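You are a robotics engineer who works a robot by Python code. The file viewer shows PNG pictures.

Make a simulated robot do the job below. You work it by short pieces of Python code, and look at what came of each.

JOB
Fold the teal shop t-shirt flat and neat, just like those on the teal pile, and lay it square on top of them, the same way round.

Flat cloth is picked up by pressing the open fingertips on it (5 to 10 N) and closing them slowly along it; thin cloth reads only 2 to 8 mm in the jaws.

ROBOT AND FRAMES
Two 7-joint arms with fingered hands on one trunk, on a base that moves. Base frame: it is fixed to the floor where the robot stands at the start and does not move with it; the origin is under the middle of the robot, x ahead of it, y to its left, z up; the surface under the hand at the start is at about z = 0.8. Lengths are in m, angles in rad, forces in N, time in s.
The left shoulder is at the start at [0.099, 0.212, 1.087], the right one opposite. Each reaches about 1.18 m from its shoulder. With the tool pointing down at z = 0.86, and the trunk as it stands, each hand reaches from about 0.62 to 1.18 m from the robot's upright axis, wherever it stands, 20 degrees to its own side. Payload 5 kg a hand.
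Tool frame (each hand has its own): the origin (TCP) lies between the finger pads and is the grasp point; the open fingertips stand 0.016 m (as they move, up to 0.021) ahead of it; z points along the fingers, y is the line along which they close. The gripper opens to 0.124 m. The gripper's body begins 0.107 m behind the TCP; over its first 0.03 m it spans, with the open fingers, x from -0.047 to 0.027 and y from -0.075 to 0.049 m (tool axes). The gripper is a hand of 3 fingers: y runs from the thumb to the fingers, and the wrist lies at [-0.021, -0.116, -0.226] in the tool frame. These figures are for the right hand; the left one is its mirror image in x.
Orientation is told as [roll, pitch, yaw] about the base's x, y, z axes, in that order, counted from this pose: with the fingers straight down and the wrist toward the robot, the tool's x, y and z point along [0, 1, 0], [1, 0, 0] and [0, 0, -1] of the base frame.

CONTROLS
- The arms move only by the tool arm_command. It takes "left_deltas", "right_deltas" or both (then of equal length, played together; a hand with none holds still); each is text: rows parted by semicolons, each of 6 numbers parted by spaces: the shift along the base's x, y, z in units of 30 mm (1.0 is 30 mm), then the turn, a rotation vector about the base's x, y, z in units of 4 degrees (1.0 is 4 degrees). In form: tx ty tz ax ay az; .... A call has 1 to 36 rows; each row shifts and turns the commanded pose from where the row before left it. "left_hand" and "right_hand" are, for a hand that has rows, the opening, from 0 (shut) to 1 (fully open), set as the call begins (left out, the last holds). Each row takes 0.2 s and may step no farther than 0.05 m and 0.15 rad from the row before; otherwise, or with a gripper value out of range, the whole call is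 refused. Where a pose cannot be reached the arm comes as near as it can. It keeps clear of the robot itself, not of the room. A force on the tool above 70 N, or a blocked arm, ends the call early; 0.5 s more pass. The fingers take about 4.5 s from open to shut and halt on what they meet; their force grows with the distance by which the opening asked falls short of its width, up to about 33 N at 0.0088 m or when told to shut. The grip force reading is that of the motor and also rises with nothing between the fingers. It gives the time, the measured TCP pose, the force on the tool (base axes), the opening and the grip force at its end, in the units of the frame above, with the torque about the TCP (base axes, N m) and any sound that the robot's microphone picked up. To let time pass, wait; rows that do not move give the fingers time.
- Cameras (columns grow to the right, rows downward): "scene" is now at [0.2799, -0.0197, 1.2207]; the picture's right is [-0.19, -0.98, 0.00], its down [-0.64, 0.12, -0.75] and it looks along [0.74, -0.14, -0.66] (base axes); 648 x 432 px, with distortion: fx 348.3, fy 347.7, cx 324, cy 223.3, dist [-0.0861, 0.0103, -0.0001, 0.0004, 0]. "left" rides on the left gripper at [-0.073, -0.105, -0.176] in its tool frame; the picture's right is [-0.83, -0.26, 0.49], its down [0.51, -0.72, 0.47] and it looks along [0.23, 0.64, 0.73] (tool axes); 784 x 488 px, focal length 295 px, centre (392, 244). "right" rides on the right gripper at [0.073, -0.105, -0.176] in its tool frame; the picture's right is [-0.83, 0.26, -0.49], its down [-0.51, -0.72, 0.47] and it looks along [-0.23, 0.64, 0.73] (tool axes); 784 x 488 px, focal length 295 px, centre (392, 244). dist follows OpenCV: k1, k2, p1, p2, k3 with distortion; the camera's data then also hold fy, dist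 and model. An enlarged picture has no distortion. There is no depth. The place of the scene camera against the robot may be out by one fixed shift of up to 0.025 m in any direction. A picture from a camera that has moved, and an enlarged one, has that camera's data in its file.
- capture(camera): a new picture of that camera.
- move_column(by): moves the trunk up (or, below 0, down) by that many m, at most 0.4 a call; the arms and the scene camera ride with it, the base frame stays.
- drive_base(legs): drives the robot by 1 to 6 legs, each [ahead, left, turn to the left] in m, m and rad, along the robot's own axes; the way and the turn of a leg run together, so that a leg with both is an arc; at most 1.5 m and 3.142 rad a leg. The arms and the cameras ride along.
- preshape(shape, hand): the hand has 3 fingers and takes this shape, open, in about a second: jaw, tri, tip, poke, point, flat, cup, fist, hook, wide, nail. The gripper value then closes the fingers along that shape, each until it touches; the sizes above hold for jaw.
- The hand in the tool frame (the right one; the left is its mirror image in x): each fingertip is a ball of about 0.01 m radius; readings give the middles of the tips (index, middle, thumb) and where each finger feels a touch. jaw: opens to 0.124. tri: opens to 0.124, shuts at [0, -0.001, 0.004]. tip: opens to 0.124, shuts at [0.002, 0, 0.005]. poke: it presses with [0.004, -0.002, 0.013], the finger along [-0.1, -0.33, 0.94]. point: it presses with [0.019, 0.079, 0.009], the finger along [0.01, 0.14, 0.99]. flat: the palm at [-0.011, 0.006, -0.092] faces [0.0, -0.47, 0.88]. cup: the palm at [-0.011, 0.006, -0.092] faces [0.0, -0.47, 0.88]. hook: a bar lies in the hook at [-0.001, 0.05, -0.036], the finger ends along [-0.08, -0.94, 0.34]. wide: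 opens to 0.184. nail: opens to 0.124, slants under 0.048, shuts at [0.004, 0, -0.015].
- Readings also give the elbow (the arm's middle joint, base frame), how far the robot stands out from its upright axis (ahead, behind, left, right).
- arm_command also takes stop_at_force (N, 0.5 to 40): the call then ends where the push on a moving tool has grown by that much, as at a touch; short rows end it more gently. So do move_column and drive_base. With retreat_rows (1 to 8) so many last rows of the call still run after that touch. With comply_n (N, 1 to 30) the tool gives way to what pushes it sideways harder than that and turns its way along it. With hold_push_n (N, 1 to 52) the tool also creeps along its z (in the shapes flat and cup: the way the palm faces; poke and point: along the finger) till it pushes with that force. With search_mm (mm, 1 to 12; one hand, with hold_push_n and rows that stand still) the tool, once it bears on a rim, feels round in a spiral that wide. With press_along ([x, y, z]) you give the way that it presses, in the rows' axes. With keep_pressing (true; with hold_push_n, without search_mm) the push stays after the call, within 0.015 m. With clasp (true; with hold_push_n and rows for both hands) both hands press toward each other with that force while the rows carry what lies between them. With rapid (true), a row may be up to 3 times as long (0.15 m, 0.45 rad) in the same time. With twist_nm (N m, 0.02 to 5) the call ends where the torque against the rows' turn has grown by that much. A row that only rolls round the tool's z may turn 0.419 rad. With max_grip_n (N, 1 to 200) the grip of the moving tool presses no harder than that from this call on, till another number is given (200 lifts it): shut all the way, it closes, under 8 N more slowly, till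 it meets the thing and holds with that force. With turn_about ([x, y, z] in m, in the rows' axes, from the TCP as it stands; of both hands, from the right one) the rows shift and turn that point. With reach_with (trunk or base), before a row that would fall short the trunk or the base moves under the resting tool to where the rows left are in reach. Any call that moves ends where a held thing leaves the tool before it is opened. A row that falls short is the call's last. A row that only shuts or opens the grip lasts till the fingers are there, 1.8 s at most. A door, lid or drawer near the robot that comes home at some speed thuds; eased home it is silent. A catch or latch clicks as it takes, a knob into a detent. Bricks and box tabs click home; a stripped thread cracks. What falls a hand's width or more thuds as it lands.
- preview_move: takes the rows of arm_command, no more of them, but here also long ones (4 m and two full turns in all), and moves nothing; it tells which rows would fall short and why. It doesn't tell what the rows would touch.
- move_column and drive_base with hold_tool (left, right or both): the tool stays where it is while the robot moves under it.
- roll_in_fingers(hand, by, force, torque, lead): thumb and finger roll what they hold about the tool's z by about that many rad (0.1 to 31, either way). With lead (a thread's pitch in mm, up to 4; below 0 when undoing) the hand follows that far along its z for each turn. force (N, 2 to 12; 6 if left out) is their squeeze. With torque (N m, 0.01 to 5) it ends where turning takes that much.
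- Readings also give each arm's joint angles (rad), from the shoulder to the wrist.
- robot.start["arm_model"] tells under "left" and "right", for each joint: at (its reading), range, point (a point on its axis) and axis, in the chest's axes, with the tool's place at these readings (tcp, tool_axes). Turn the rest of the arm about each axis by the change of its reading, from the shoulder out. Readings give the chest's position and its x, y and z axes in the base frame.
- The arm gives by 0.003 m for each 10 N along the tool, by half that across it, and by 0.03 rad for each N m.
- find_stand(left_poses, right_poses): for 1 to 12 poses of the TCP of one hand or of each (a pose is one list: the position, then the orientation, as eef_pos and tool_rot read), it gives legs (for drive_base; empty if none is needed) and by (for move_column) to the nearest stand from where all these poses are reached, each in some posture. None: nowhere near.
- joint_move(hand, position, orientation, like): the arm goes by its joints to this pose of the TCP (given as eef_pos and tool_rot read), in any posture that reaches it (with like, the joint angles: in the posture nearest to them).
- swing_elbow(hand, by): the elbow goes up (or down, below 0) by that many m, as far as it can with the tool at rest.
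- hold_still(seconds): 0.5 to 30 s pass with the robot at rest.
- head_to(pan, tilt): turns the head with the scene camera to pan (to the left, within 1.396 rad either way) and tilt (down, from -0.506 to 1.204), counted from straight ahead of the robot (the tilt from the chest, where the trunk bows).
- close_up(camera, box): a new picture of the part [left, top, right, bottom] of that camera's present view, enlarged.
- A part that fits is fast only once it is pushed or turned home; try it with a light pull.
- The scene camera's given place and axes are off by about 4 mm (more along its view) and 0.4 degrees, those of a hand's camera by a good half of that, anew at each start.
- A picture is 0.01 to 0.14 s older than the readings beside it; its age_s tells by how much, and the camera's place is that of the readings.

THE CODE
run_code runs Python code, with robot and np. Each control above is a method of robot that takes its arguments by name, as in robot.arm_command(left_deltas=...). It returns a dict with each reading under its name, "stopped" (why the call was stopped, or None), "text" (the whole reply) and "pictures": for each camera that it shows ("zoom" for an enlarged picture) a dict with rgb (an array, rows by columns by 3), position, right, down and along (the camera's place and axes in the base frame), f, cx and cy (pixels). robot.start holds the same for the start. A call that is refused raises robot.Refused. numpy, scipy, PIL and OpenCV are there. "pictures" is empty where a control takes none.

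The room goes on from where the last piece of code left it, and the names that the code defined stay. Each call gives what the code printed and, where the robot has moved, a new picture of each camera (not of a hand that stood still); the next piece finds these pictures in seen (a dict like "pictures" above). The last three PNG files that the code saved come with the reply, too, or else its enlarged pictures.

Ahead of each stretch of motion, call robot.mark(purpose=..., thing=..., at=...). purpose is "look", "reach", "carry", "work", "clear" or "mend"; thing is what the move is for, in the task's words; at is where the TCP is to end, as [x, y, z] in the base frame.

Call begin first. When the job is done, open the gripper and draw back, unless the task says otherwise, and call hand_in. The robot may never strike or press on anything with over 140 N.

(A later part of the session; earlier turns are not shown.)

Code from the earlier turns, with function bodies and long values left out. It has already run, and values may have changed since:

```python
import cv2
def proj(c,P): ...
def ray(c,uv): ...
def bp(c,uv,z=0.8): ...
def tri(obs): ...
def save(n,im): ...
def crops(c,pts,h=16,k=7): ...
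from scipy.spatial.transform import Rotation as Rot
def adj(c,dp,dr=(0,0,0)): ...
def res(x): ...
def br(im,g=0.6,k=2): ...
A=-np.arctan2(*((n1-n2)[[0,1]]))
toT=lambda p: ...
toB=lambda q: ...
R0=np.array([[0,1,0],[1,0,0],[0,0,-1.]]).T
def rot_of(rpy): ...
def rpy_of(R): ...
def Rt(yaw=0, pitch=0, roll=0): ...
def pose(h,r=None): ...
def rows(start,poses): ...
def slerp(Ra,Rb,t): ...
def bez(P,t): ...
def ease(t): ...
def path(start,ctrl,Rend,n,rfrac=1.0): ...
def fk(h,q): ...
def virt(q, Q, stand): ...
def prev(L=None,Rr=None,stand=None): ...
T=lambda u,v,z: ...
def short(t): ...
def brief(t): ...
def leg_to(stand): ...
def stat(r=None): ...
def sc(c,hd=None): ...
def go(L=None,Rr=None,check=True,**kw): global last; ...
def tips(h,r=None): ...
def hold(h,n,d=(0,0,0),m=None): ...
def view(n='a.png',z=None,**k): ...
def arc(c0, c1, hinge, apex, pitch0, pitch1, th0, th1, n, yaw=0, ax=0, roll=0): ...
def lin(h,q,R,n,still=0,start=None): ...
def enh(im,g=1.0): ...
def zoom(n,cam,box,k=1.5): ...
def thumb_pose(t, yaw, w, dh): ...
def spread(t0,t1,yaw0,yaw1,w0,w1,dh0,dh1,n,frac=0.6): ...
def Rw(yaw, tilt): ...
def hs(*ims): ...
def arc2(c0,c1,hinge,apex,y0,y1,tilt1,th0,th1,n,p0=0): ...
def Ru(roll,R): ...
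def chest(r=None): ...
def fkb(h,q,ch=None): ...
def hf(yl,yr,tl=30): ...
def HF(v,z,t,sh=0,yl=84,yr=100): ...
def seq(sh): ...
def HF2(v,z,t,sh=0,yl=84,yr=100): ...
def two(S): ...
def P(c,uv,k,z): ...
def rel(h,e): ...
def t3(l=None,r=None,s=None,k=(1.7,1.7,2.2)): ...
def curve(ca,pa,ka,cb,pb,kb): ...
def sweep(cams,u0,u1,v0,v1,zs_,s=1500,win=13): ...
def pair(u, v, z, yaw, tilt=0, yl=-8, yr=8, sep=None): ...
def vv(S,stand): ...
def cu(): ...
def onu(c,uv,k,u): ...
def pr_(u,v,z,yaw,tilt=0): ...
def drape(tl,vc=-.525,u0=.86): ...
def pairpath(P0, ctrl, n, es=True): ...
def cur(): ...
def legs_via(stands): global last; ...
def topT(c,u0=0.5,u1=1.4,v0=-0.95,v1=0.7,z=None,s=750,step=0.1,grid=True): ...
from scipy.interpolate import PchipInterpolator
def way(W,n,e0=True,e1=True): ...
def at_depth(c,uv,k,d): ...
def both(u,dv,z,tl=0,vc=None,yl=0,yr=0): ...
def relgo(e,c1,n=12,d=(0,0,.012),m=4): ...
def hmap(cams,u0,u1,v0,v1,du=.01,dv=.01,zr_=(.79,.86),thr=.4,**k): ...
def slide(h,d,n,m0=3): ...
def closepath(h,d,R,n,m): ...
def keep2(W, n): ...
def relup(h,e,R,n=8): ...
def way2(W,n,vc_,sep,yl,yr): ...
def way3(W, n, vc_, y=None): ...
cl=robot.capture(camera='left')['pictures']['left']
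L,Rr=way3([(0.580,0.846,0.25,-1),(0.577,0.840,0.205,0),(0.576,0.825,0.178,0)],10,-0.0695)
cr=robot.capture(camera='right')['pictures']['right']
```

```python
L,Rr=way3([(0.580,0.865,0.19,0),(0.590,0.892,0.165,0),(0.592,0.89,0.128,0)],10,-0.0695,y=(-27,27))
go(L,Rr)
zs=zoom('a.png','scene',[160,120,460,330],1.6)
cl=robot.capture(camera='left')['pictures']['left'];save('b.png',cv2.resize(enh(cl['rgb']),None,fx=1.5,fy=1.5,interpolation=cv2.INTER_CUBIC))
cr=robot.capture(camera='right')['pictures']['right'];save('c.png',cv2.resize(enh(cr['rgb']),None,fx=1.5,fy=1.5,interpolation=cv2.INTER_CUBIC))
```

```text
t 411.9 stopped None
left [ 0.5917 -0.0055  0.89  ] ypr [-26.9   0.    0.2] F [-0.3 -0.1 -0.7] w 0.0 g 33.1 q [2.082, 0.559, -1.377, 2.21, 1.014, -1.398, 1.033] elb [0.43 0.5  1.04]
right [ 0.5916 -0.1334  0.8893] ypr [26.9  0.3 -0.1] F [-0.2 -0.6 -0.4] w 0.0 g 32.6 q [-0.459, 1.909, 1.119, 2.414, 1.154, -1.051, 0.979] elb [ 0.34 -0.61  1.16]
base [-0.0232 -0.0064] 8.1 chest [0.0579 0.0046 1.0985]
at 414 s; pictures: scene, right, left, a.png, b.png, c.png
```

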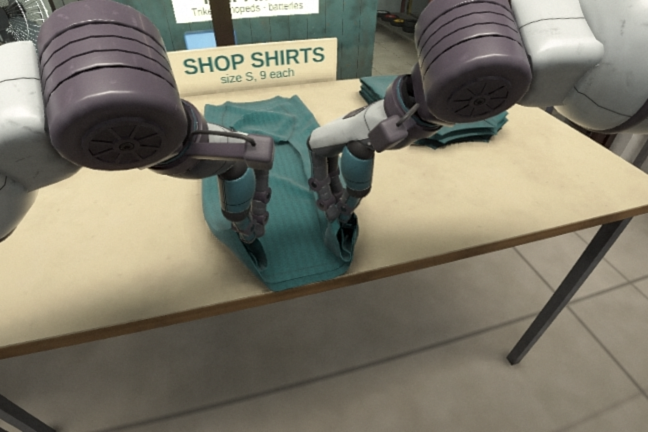

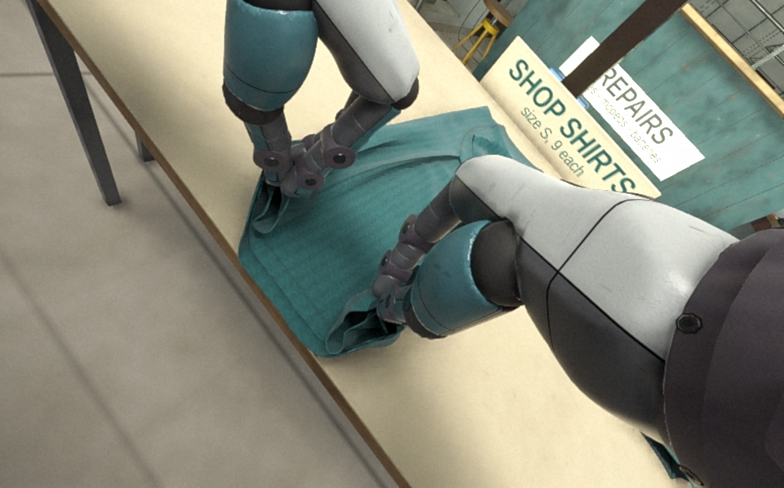

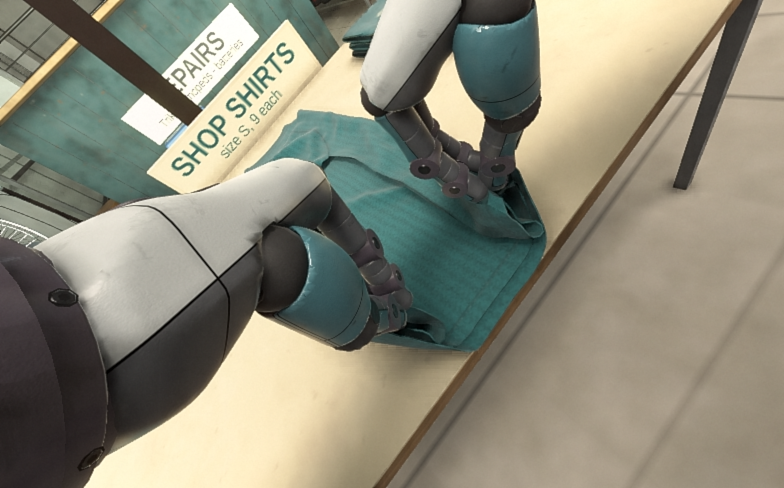

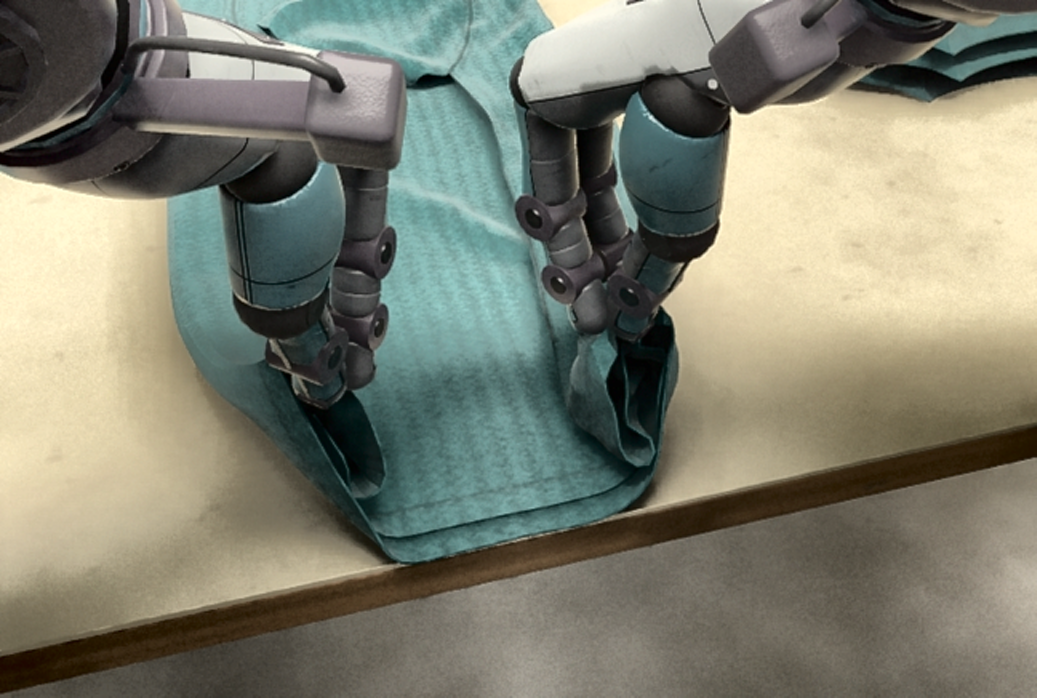

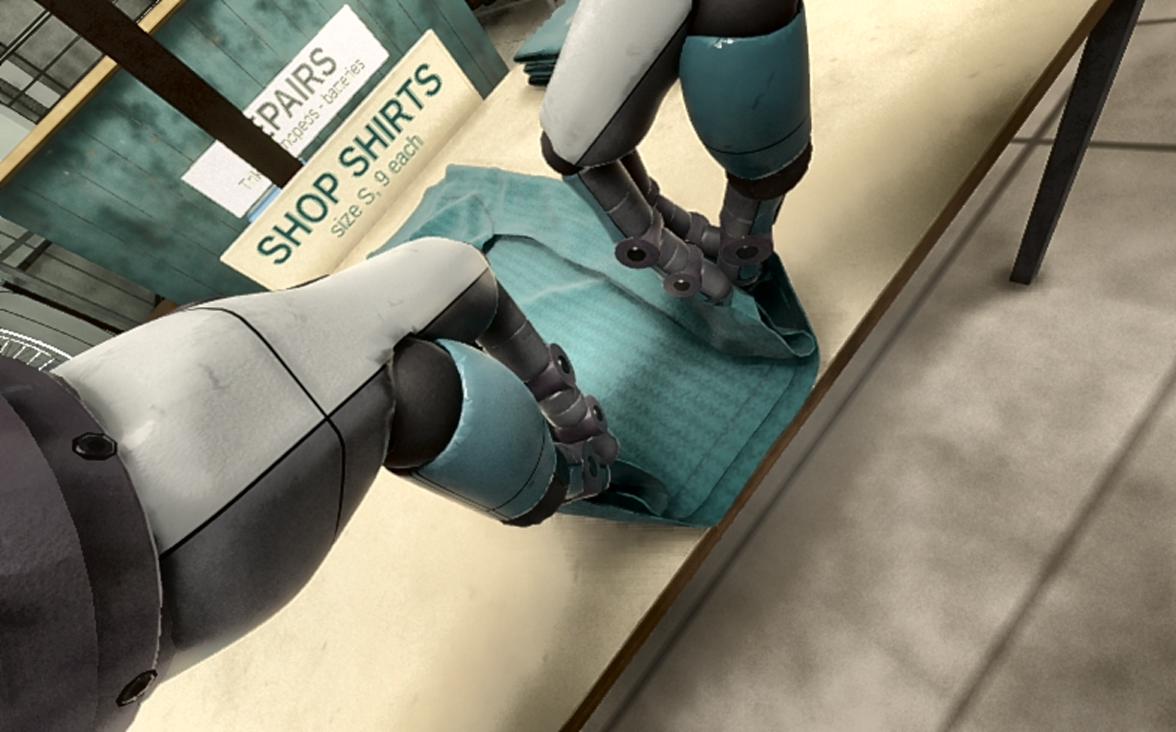

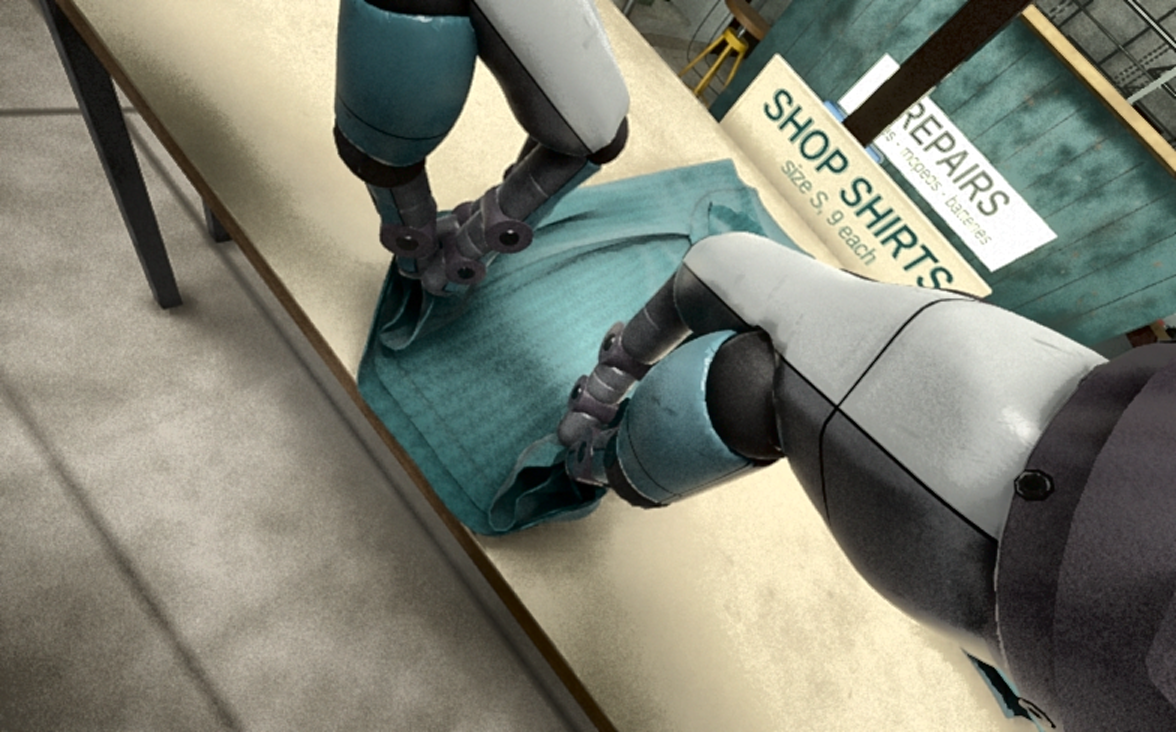

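```python
def pch(W,n):
    W=np.array(W,float);f=PchipInterpolator(W[:,0],W[:,1:]);return [f(W[-1,0]*i/n) for i in range(1,n+1)]
Wl=[(0,0.592,-0.0055,0.89,-27),(4,0.592,0.035,0.888,-27),(7,0.591,0.012,0.885,-27),(11,0.588,-0.028,0.878,-25),(13,0.584,-0.028,0.858,-22),(15,0.581,-0.003,0.850,-17),(17,0.579,0.016,0.837,-12),(19,0.578,0.027,0.826,-10)]
Wr=[(0,0.592,-0.1334,0.889,27),(4,0.591,-0.090,0.886,27),(5.5,0.588,-0.094,0.874,27),(7,0.585,-0.117,0.867,25),(9,0.581,-0.145,0.851,21),(11,0.579,-0.165,0.834,17),(13,0.578,-0.168,0.829,15),(19,0.578,-0.166,0.828,10)]
L=[(T(*w[:3]),Rt(w[3])) for w in pch(Wl,20)];Rr=[(T(*w[:3]),Rt(w[3])) for w in pch(Wr,20)]
print([round(toT(a[0])[1]-toT(b[0])[1],3) for a,b in zip(L,Rr)])
go(L,Rr)
zs=zoom('a.png','scene',[160,120,460,330],1.6)
cl=robot.capture(camera='left')['pictures']['left'];save('b.png',cv2.resize(enh(cl['rgb']),None,fx=1.5,fy=1.5,interpolation=cv2.INTER_CUBIC))
cr=robot.capture(camera='right')['pictures']['right'];save('c.png',cv2.resize(enh(cr['rgb']),None,fx=1.5,fy=1.5,interpolation=cv2.INTER_CUBIC))
```

```text
[np.float64(0.127), np.float64(0.126), np.float64(0.125), np.float64(0.125), np.float64(0.124), np.float64(0.12), np.float64(0.126), np.float64(0.132), np.float64(0.133), np.float64(0.133), np.float64(0.135), np.float64(0.138), np.float64(0.14), np.float64(0.141), np.float64(0.154), np.float64(0.167), np.float64(0.177), np.float64(0.184), np.float64(0.189), np.float64(0.193)]
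t 419.3 stopped None
left [0.5782 0.0268 0.8255] ypr [-10.2  -0.1  -0.2] F [-0.3 -0.  -0.2] w 0.0 g 33.2 q [1.993, 0.586, -1.454, 2.283, 0.808, -1.532, 1.337] elb [0.42 0.51 1.01]
right [ 0.5785 -0.1662  0.8282] ypr [10.  -0.2  0.2] F [ 0.  -0.4 -0.2] w 0.0 g 33.4 q [-0.597, 1.871, 1.091, 2.485, 0.874, -1.185, 1.342] elb [ 0.33 -0.62  1.13]
base [-0.0231 -0.0063] 8.1 chest [0.0579 0.0046 1.0997]
at 419 s; pictures: scene, right, left, a.png, b.png, c.png
```

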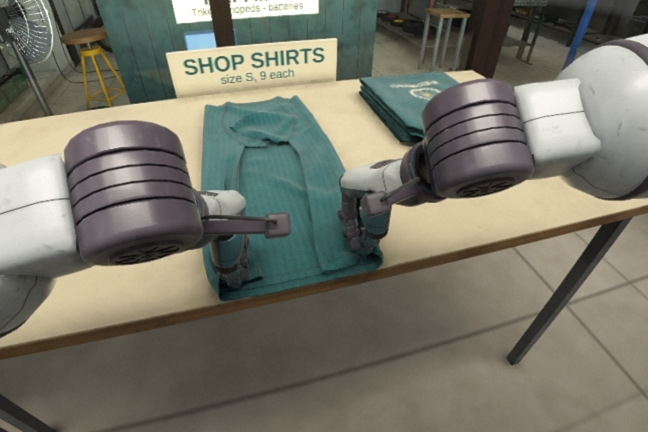

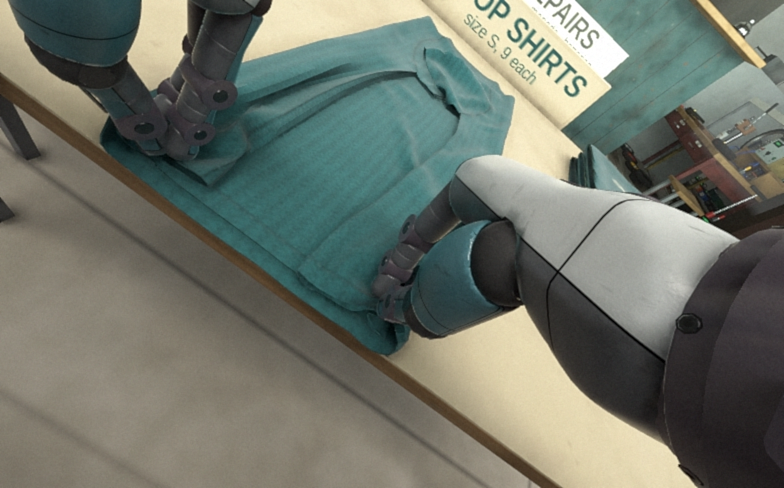

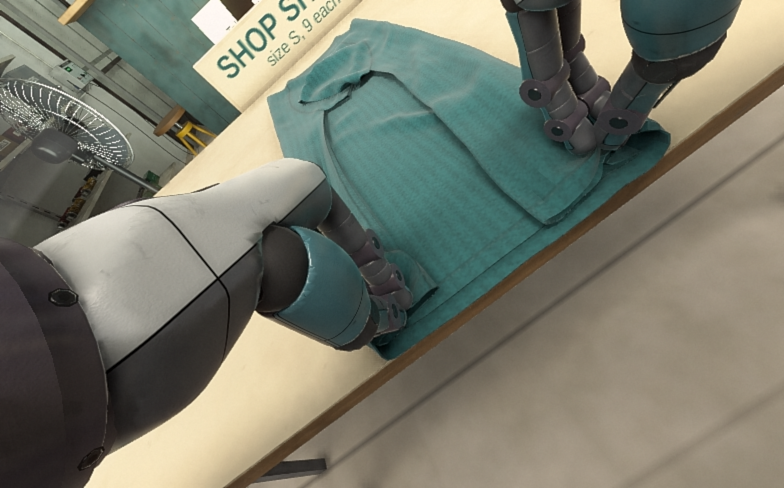

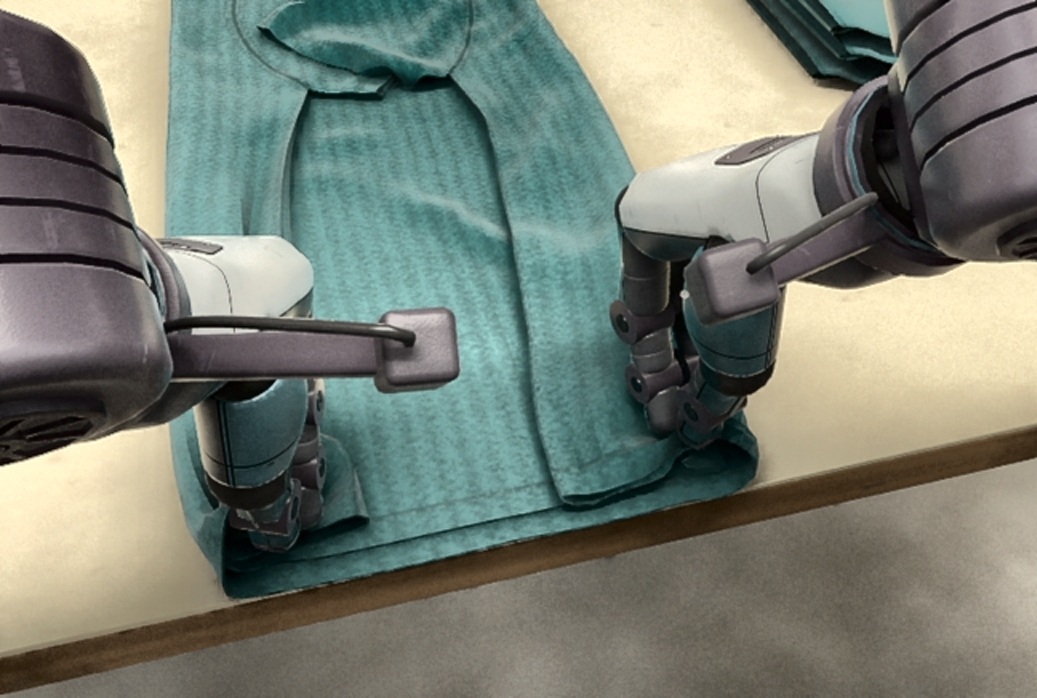

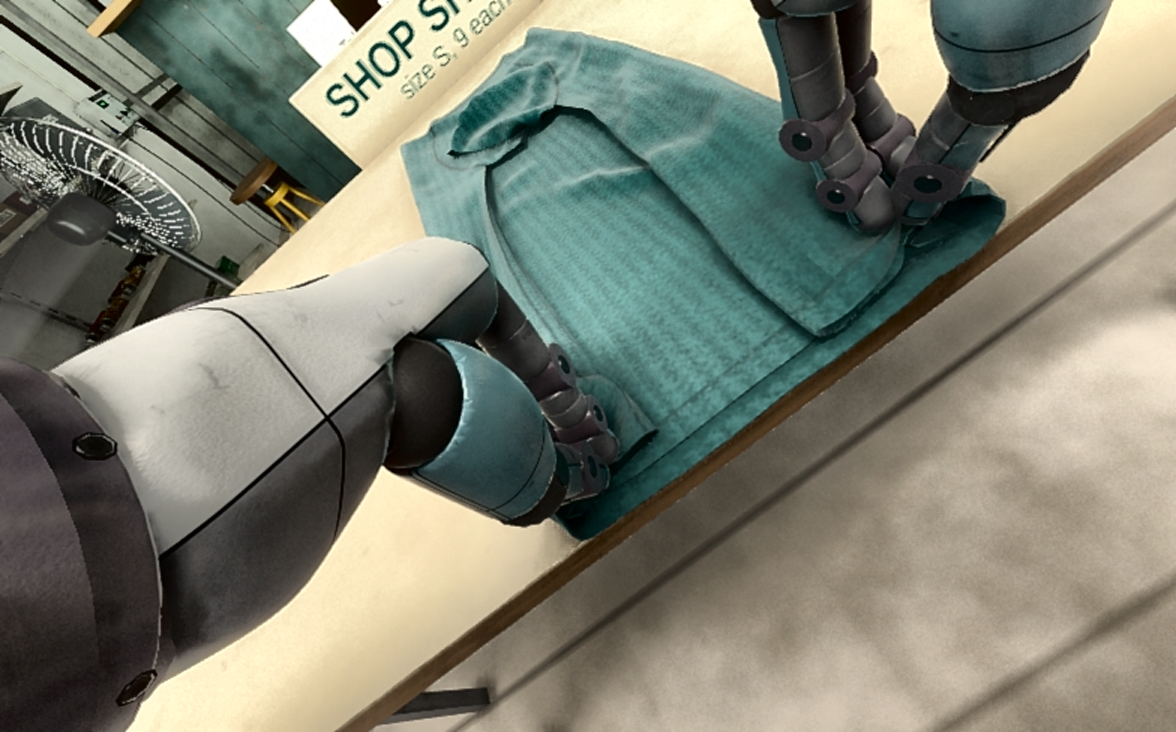

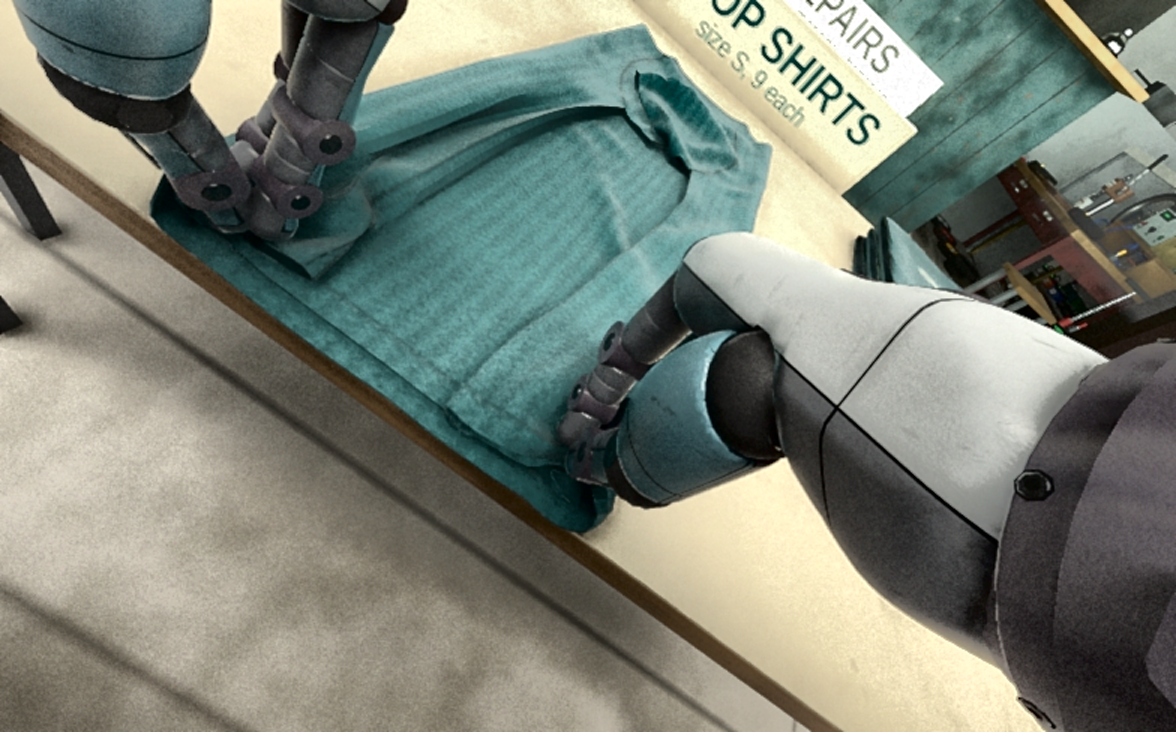

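```python
robot.mark(purpose='clear',thing='lower side flaps of the teal t-shirt',at=list(map(float,T(0.572,-0.166,0.842))))
go(hold('left',8,(-0.005,0,0.015),6),hold('right',8,(-0.005,0,0.015),6),left_hand=0.036/0.124,right_hand=0.036/0.124)
for st in (None,(-0.06,-0.006,8),(-0.10,-0.006,8)):
    S=[((T(0.566,0.022,0.81),Rw(-10,-22)),(T(0.566,-0.16,0.81),Rw(10,-22))),((T(0.55,0.022,0.813),Rw(-10,-22)),(T(0.55,-0.16,0.813),Rw(10,-22)))]
    print(st,brief(prev(*two(S),stand=st)))
zs=zoom('a.png','scene',[160,120,460,330],1.6)
cl=robot.capture(camera='left')['pictures']['left'];save('b.png',cv2.resize(enh(cl['rgb']),None,fx=1.5,fy=1.5,interpolation=cv2.INTER_CUBIC))
cr=robot.capture(camera='right')['pictures']['right'];save('c.png',cv2.resize(enh(cr['rgb']),None,fx=1.5,fy=1.5,interpolation=cv2.INTER_CUBIC))
```

```text
t 421.5 stopped None
left [0.5731 0.0271 0.8411] ypr [-10.2  -0.1   0. ] F [-0.4 -0.1 -0.5] w 0.0355 g 0.1 q [2.021, 0.586, -1.44, 2.297, 0.843, -1.552, 1.344] elb [0.42 0.51 1.02]
right [ 0.5728 -0.1654  0.8432] ypr [10.  -0.2  0.2] F [-0.2 -0.4 -0.3] w 0.0379 g 0.1 q [-0.562, 1.864, 1.103, 2.501, 0.916, -1.208, 1.335] elb [ 0.33 -0.62  1.13]
base [-0.0232 -0.0064] 8.1 chest [0.0577 0.0045 1.0988]
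None r:row 1, 2 (row 1: joint 4 at its end (1 is at the shoulder); short by 0.032 m and 0.36
(-0.06, -0.006, 8) r:row 1, 2 (row 1: joint 4 at its end (1 is at the shoulder); short by 0.04 m and 0.349
(-0.1, -0.006, 8) OK
at 421 s; pictures: scene, right, left, a.png, b.png, c.png
```

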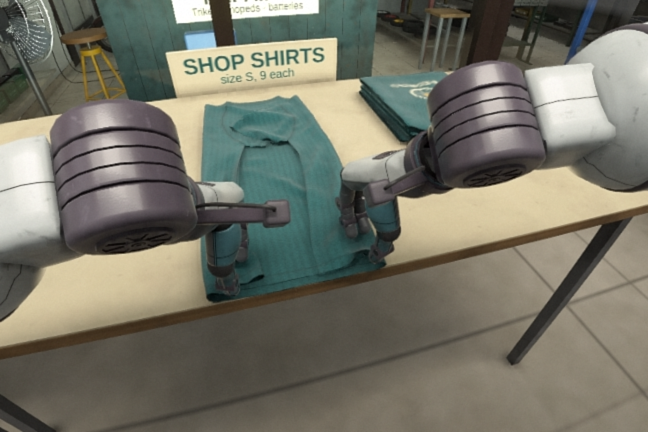

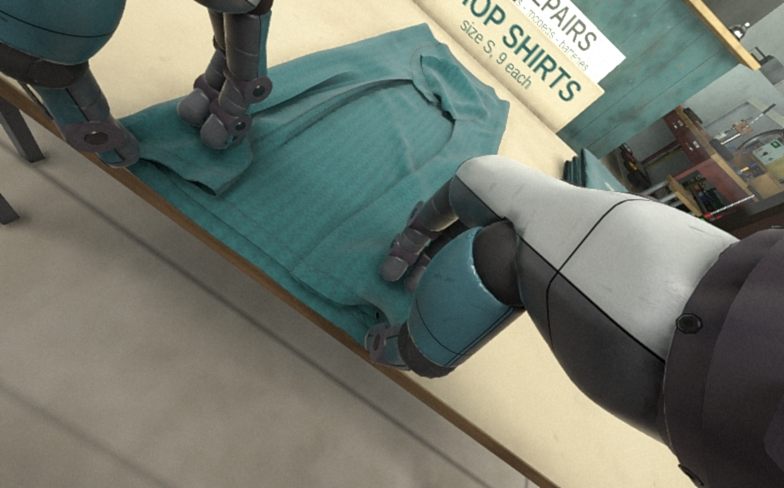

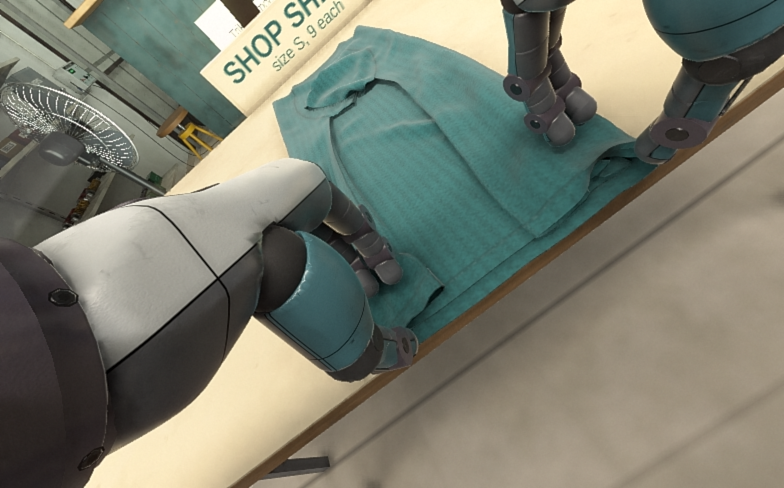

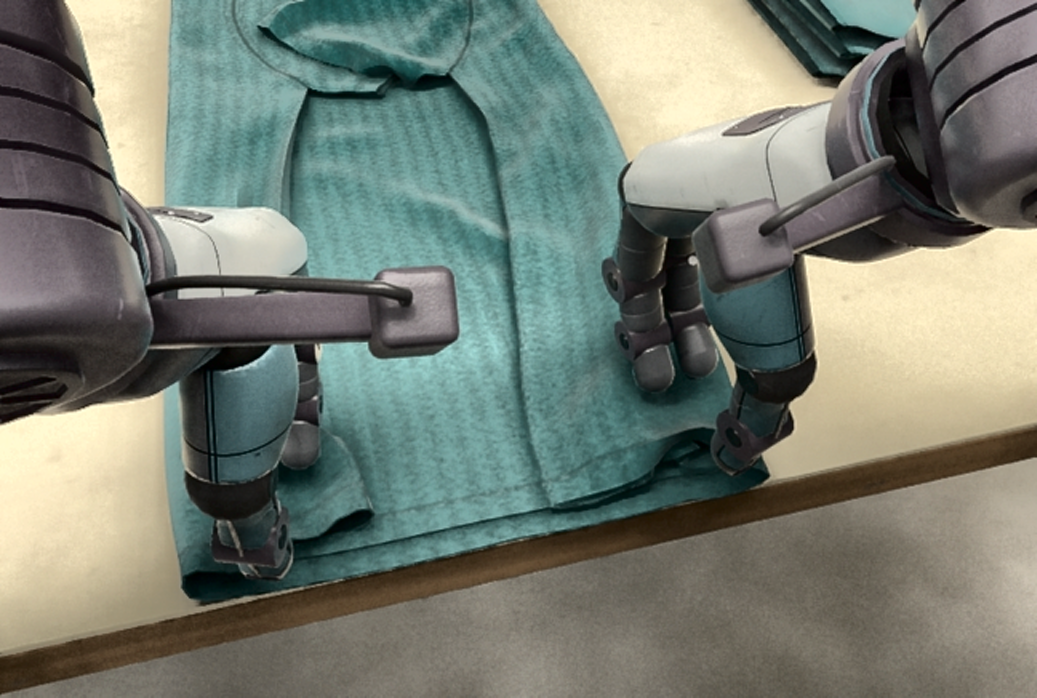

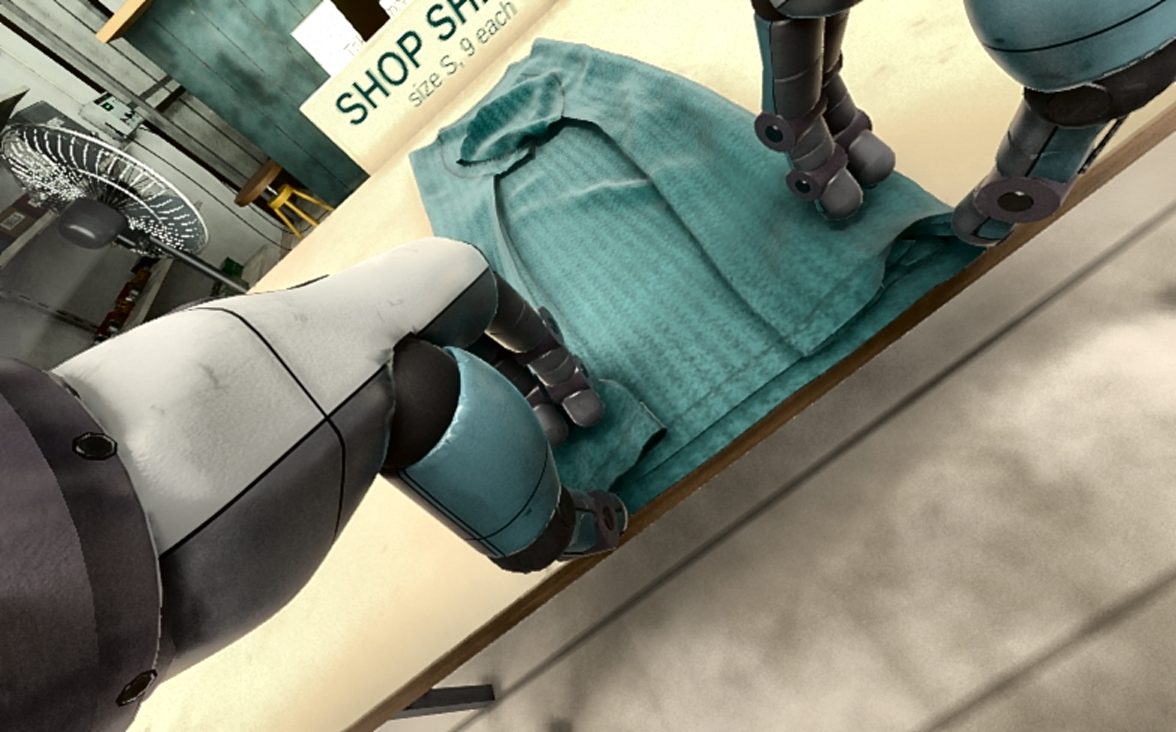

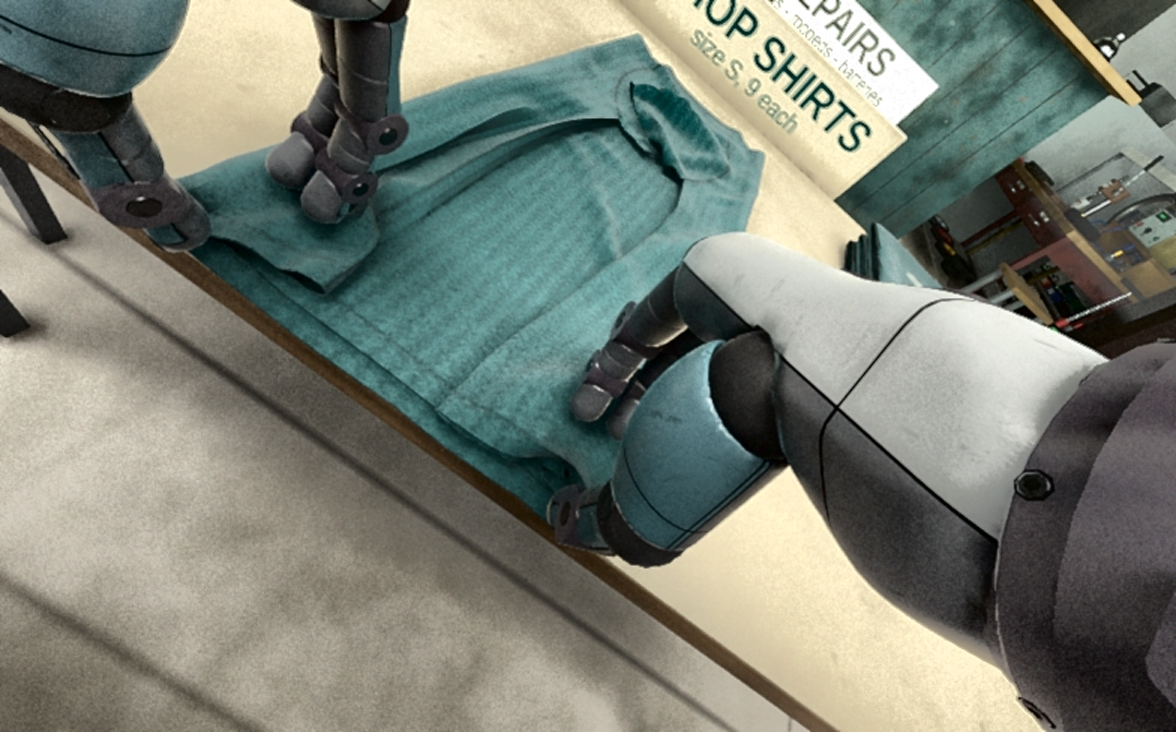

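```python
robot.mark(purpose='reach',thing='hem of the teal t-shirt',at=list(map(float,T(0.568,-0.16,0.81))))
last=robot.drive_base(legs=[leg_to((-0.115,-0.006,8))],hold_tool='both');stat()
zs=zoom('a.png','scene',[160,100,420,280],1.6)
cl=robot.capture(camera='left')['pictures']['left'];cr=robot.capture(camera='right')['pictures']['right'];cs=sc(robot.capture(camera='scene')['pictures']['scene'])
save('b.png',np.hstack([enh(topT(c,0.52,1.02,-0.25,0.12,z=0.803,s=1300,step=0.05)) for c in (cl,cr,cs)]))
zr=zoom('c.png','right',[120,30,460,260],1.5)
```

```text
t 424.1 stopped None
left [0.5725 0.0289 0.8408] ypr [-10.2  -0.1  -0.1] F [-0.2 -0.1 -0.7] w 0.0355 g 0.0 q [2.026, 0.55, -1.424, 2.073, 0.866, -1.442, 1.192] elb [0.34 0.49 1.02]
right [ 0.5728 -0.1638  0.843 ] ypr [10.  -0.1  0.2] F [ 0.  -0.6 -0.3] w 0.0379 g 0.1 q [-0.576, 1.963, 1.108, 2.278, 0.976, -1.103, 1.239] elb [ 0.27 -0.6   1.15]
base [-0.1156 -0.004 ] 8.0 chest [-0.0344  0.0052  1.0987]
at 424 s; pictures: scene, a.png, b.png, c.png
```

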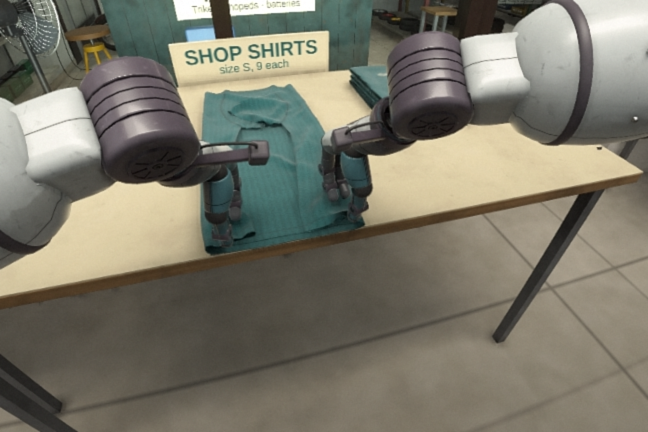

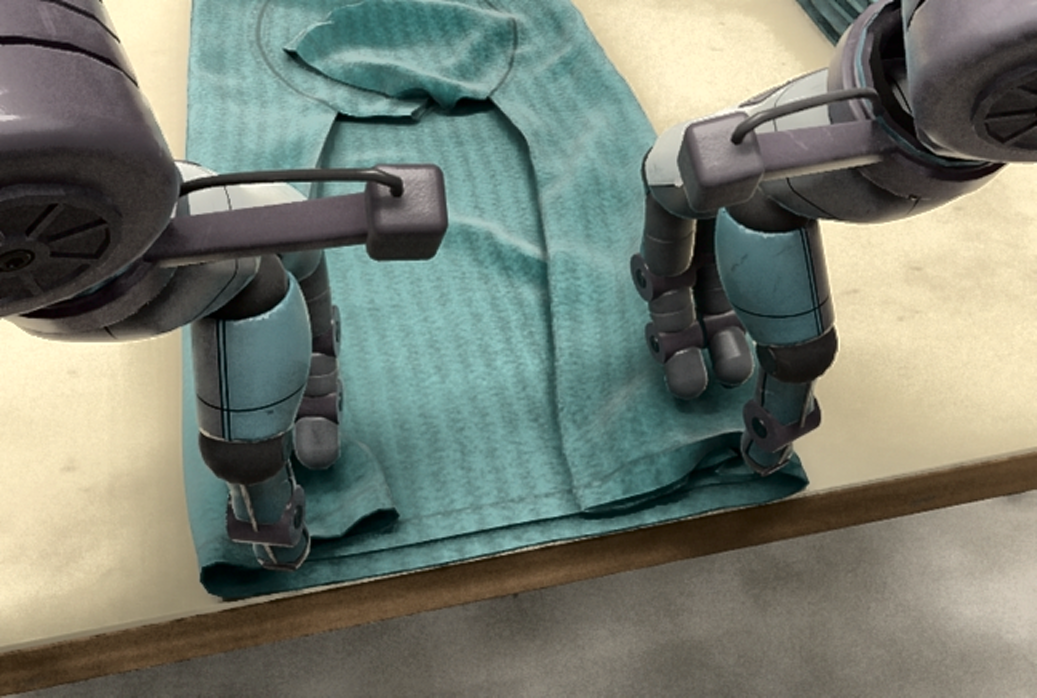

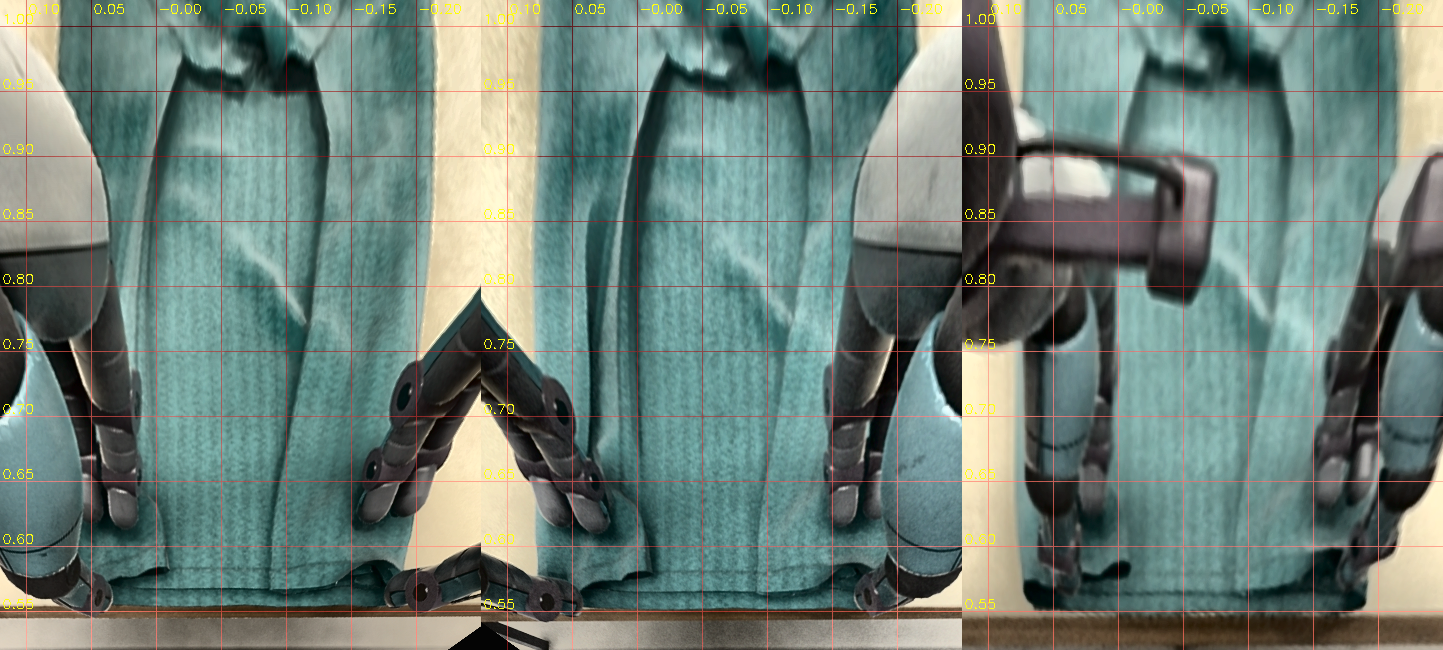

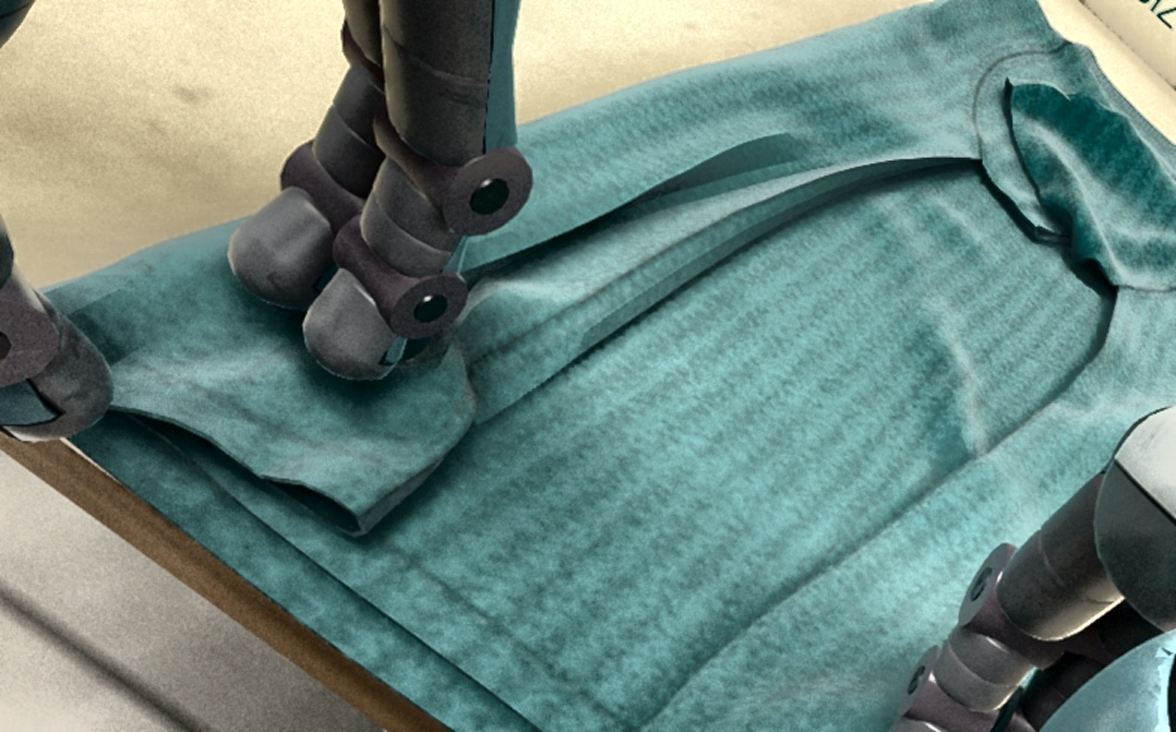

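```python
RL,RR=Rt(-10,-22),Rt(10,-22)
def tcp_for(h,R,fing,off=None):
    f=np.array(last[h+'_fingertips']) if off is None else off
    return T(*fing)-R@((f[0]+f[1])/2)
pl=tcp_for('left',RL,(0.596,0.033,0.819));pr=tcp_for('right',RR,(0.597,-0.146,0.819))
print(toT(pl),toT(pr))
for h,p,R in(('left',pl,RL),('right',pr,RR)):print(h,toT(p+np.array(last[h+'_fingertips'])@R.T))
L=path(pose('left'),[pl+[0,0,0.03],pl],RL,9,0.75);Rr=path(pose('right'),[pr+[0,0,0.03],pr],RR,9,0.75)
go(L,Rr,stop_at_force=6)
print(tips('left'),tips('right'))
zl=zoom('b.png','left',[280,60,720,420],1.4)
zr=zoom('c.png','right',[60,60,500,420],1.4)
zs=zoom('a.png','scene',[180,160,400,280],1.6)
```

```text
[0.5686 0.034  0.8135] [ 0.5686 -0.1476  0.8128]
left [[0.5943 0.0211 0.8193]
 [0.5977 0.0449 0.8187]
 [0.5443 0.0384 0.7986]]
right [[ 0.5951 -0.1347  0.8194]
 [ 0.5989 -0.1573  0.8186]
 [ 0.5436 -0.1519  0.7989]]
t 426.6 stopped None
left [0.5678 0.0336 0.8134] ypr [-10.3 -21.9   0. ] F [-1.  -0.2 -0.6] w 0.0355 g 0.1 q [1.887, 0.635, -1.51, 2.248, 0.298, -1.354, 1.365] elb [0.3  0.52 0.96]
right [ 0.5662 -0.1476  0.8134] ypr [  9.9 -21.6  -0.1] F [-4.6 -1.5  0.6] w 0.0346 g 4.5 q [-0.754, 1.922, 1.054, 2.436, 0.262, -1.117, 1.618] elb [ 0.26 -0.61  1.11]
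base [-0.1159 -0.0041] 8.0 chest [-0.0356  0.0052  1.0988]
[[0.5935 0.0206 0.8191]
 [0.597  0.0443 0.8186]
 [0.5435 0.0381 0.7985]] [[ 0.586  -0.1371  0.8171]
 [ 0.5922 -0.1588  0.8195]
 [ 0.5431 -0.1511  0.8007]]
at 427 s; pictures: scene, right, left, b.png, c.png, a.png
```

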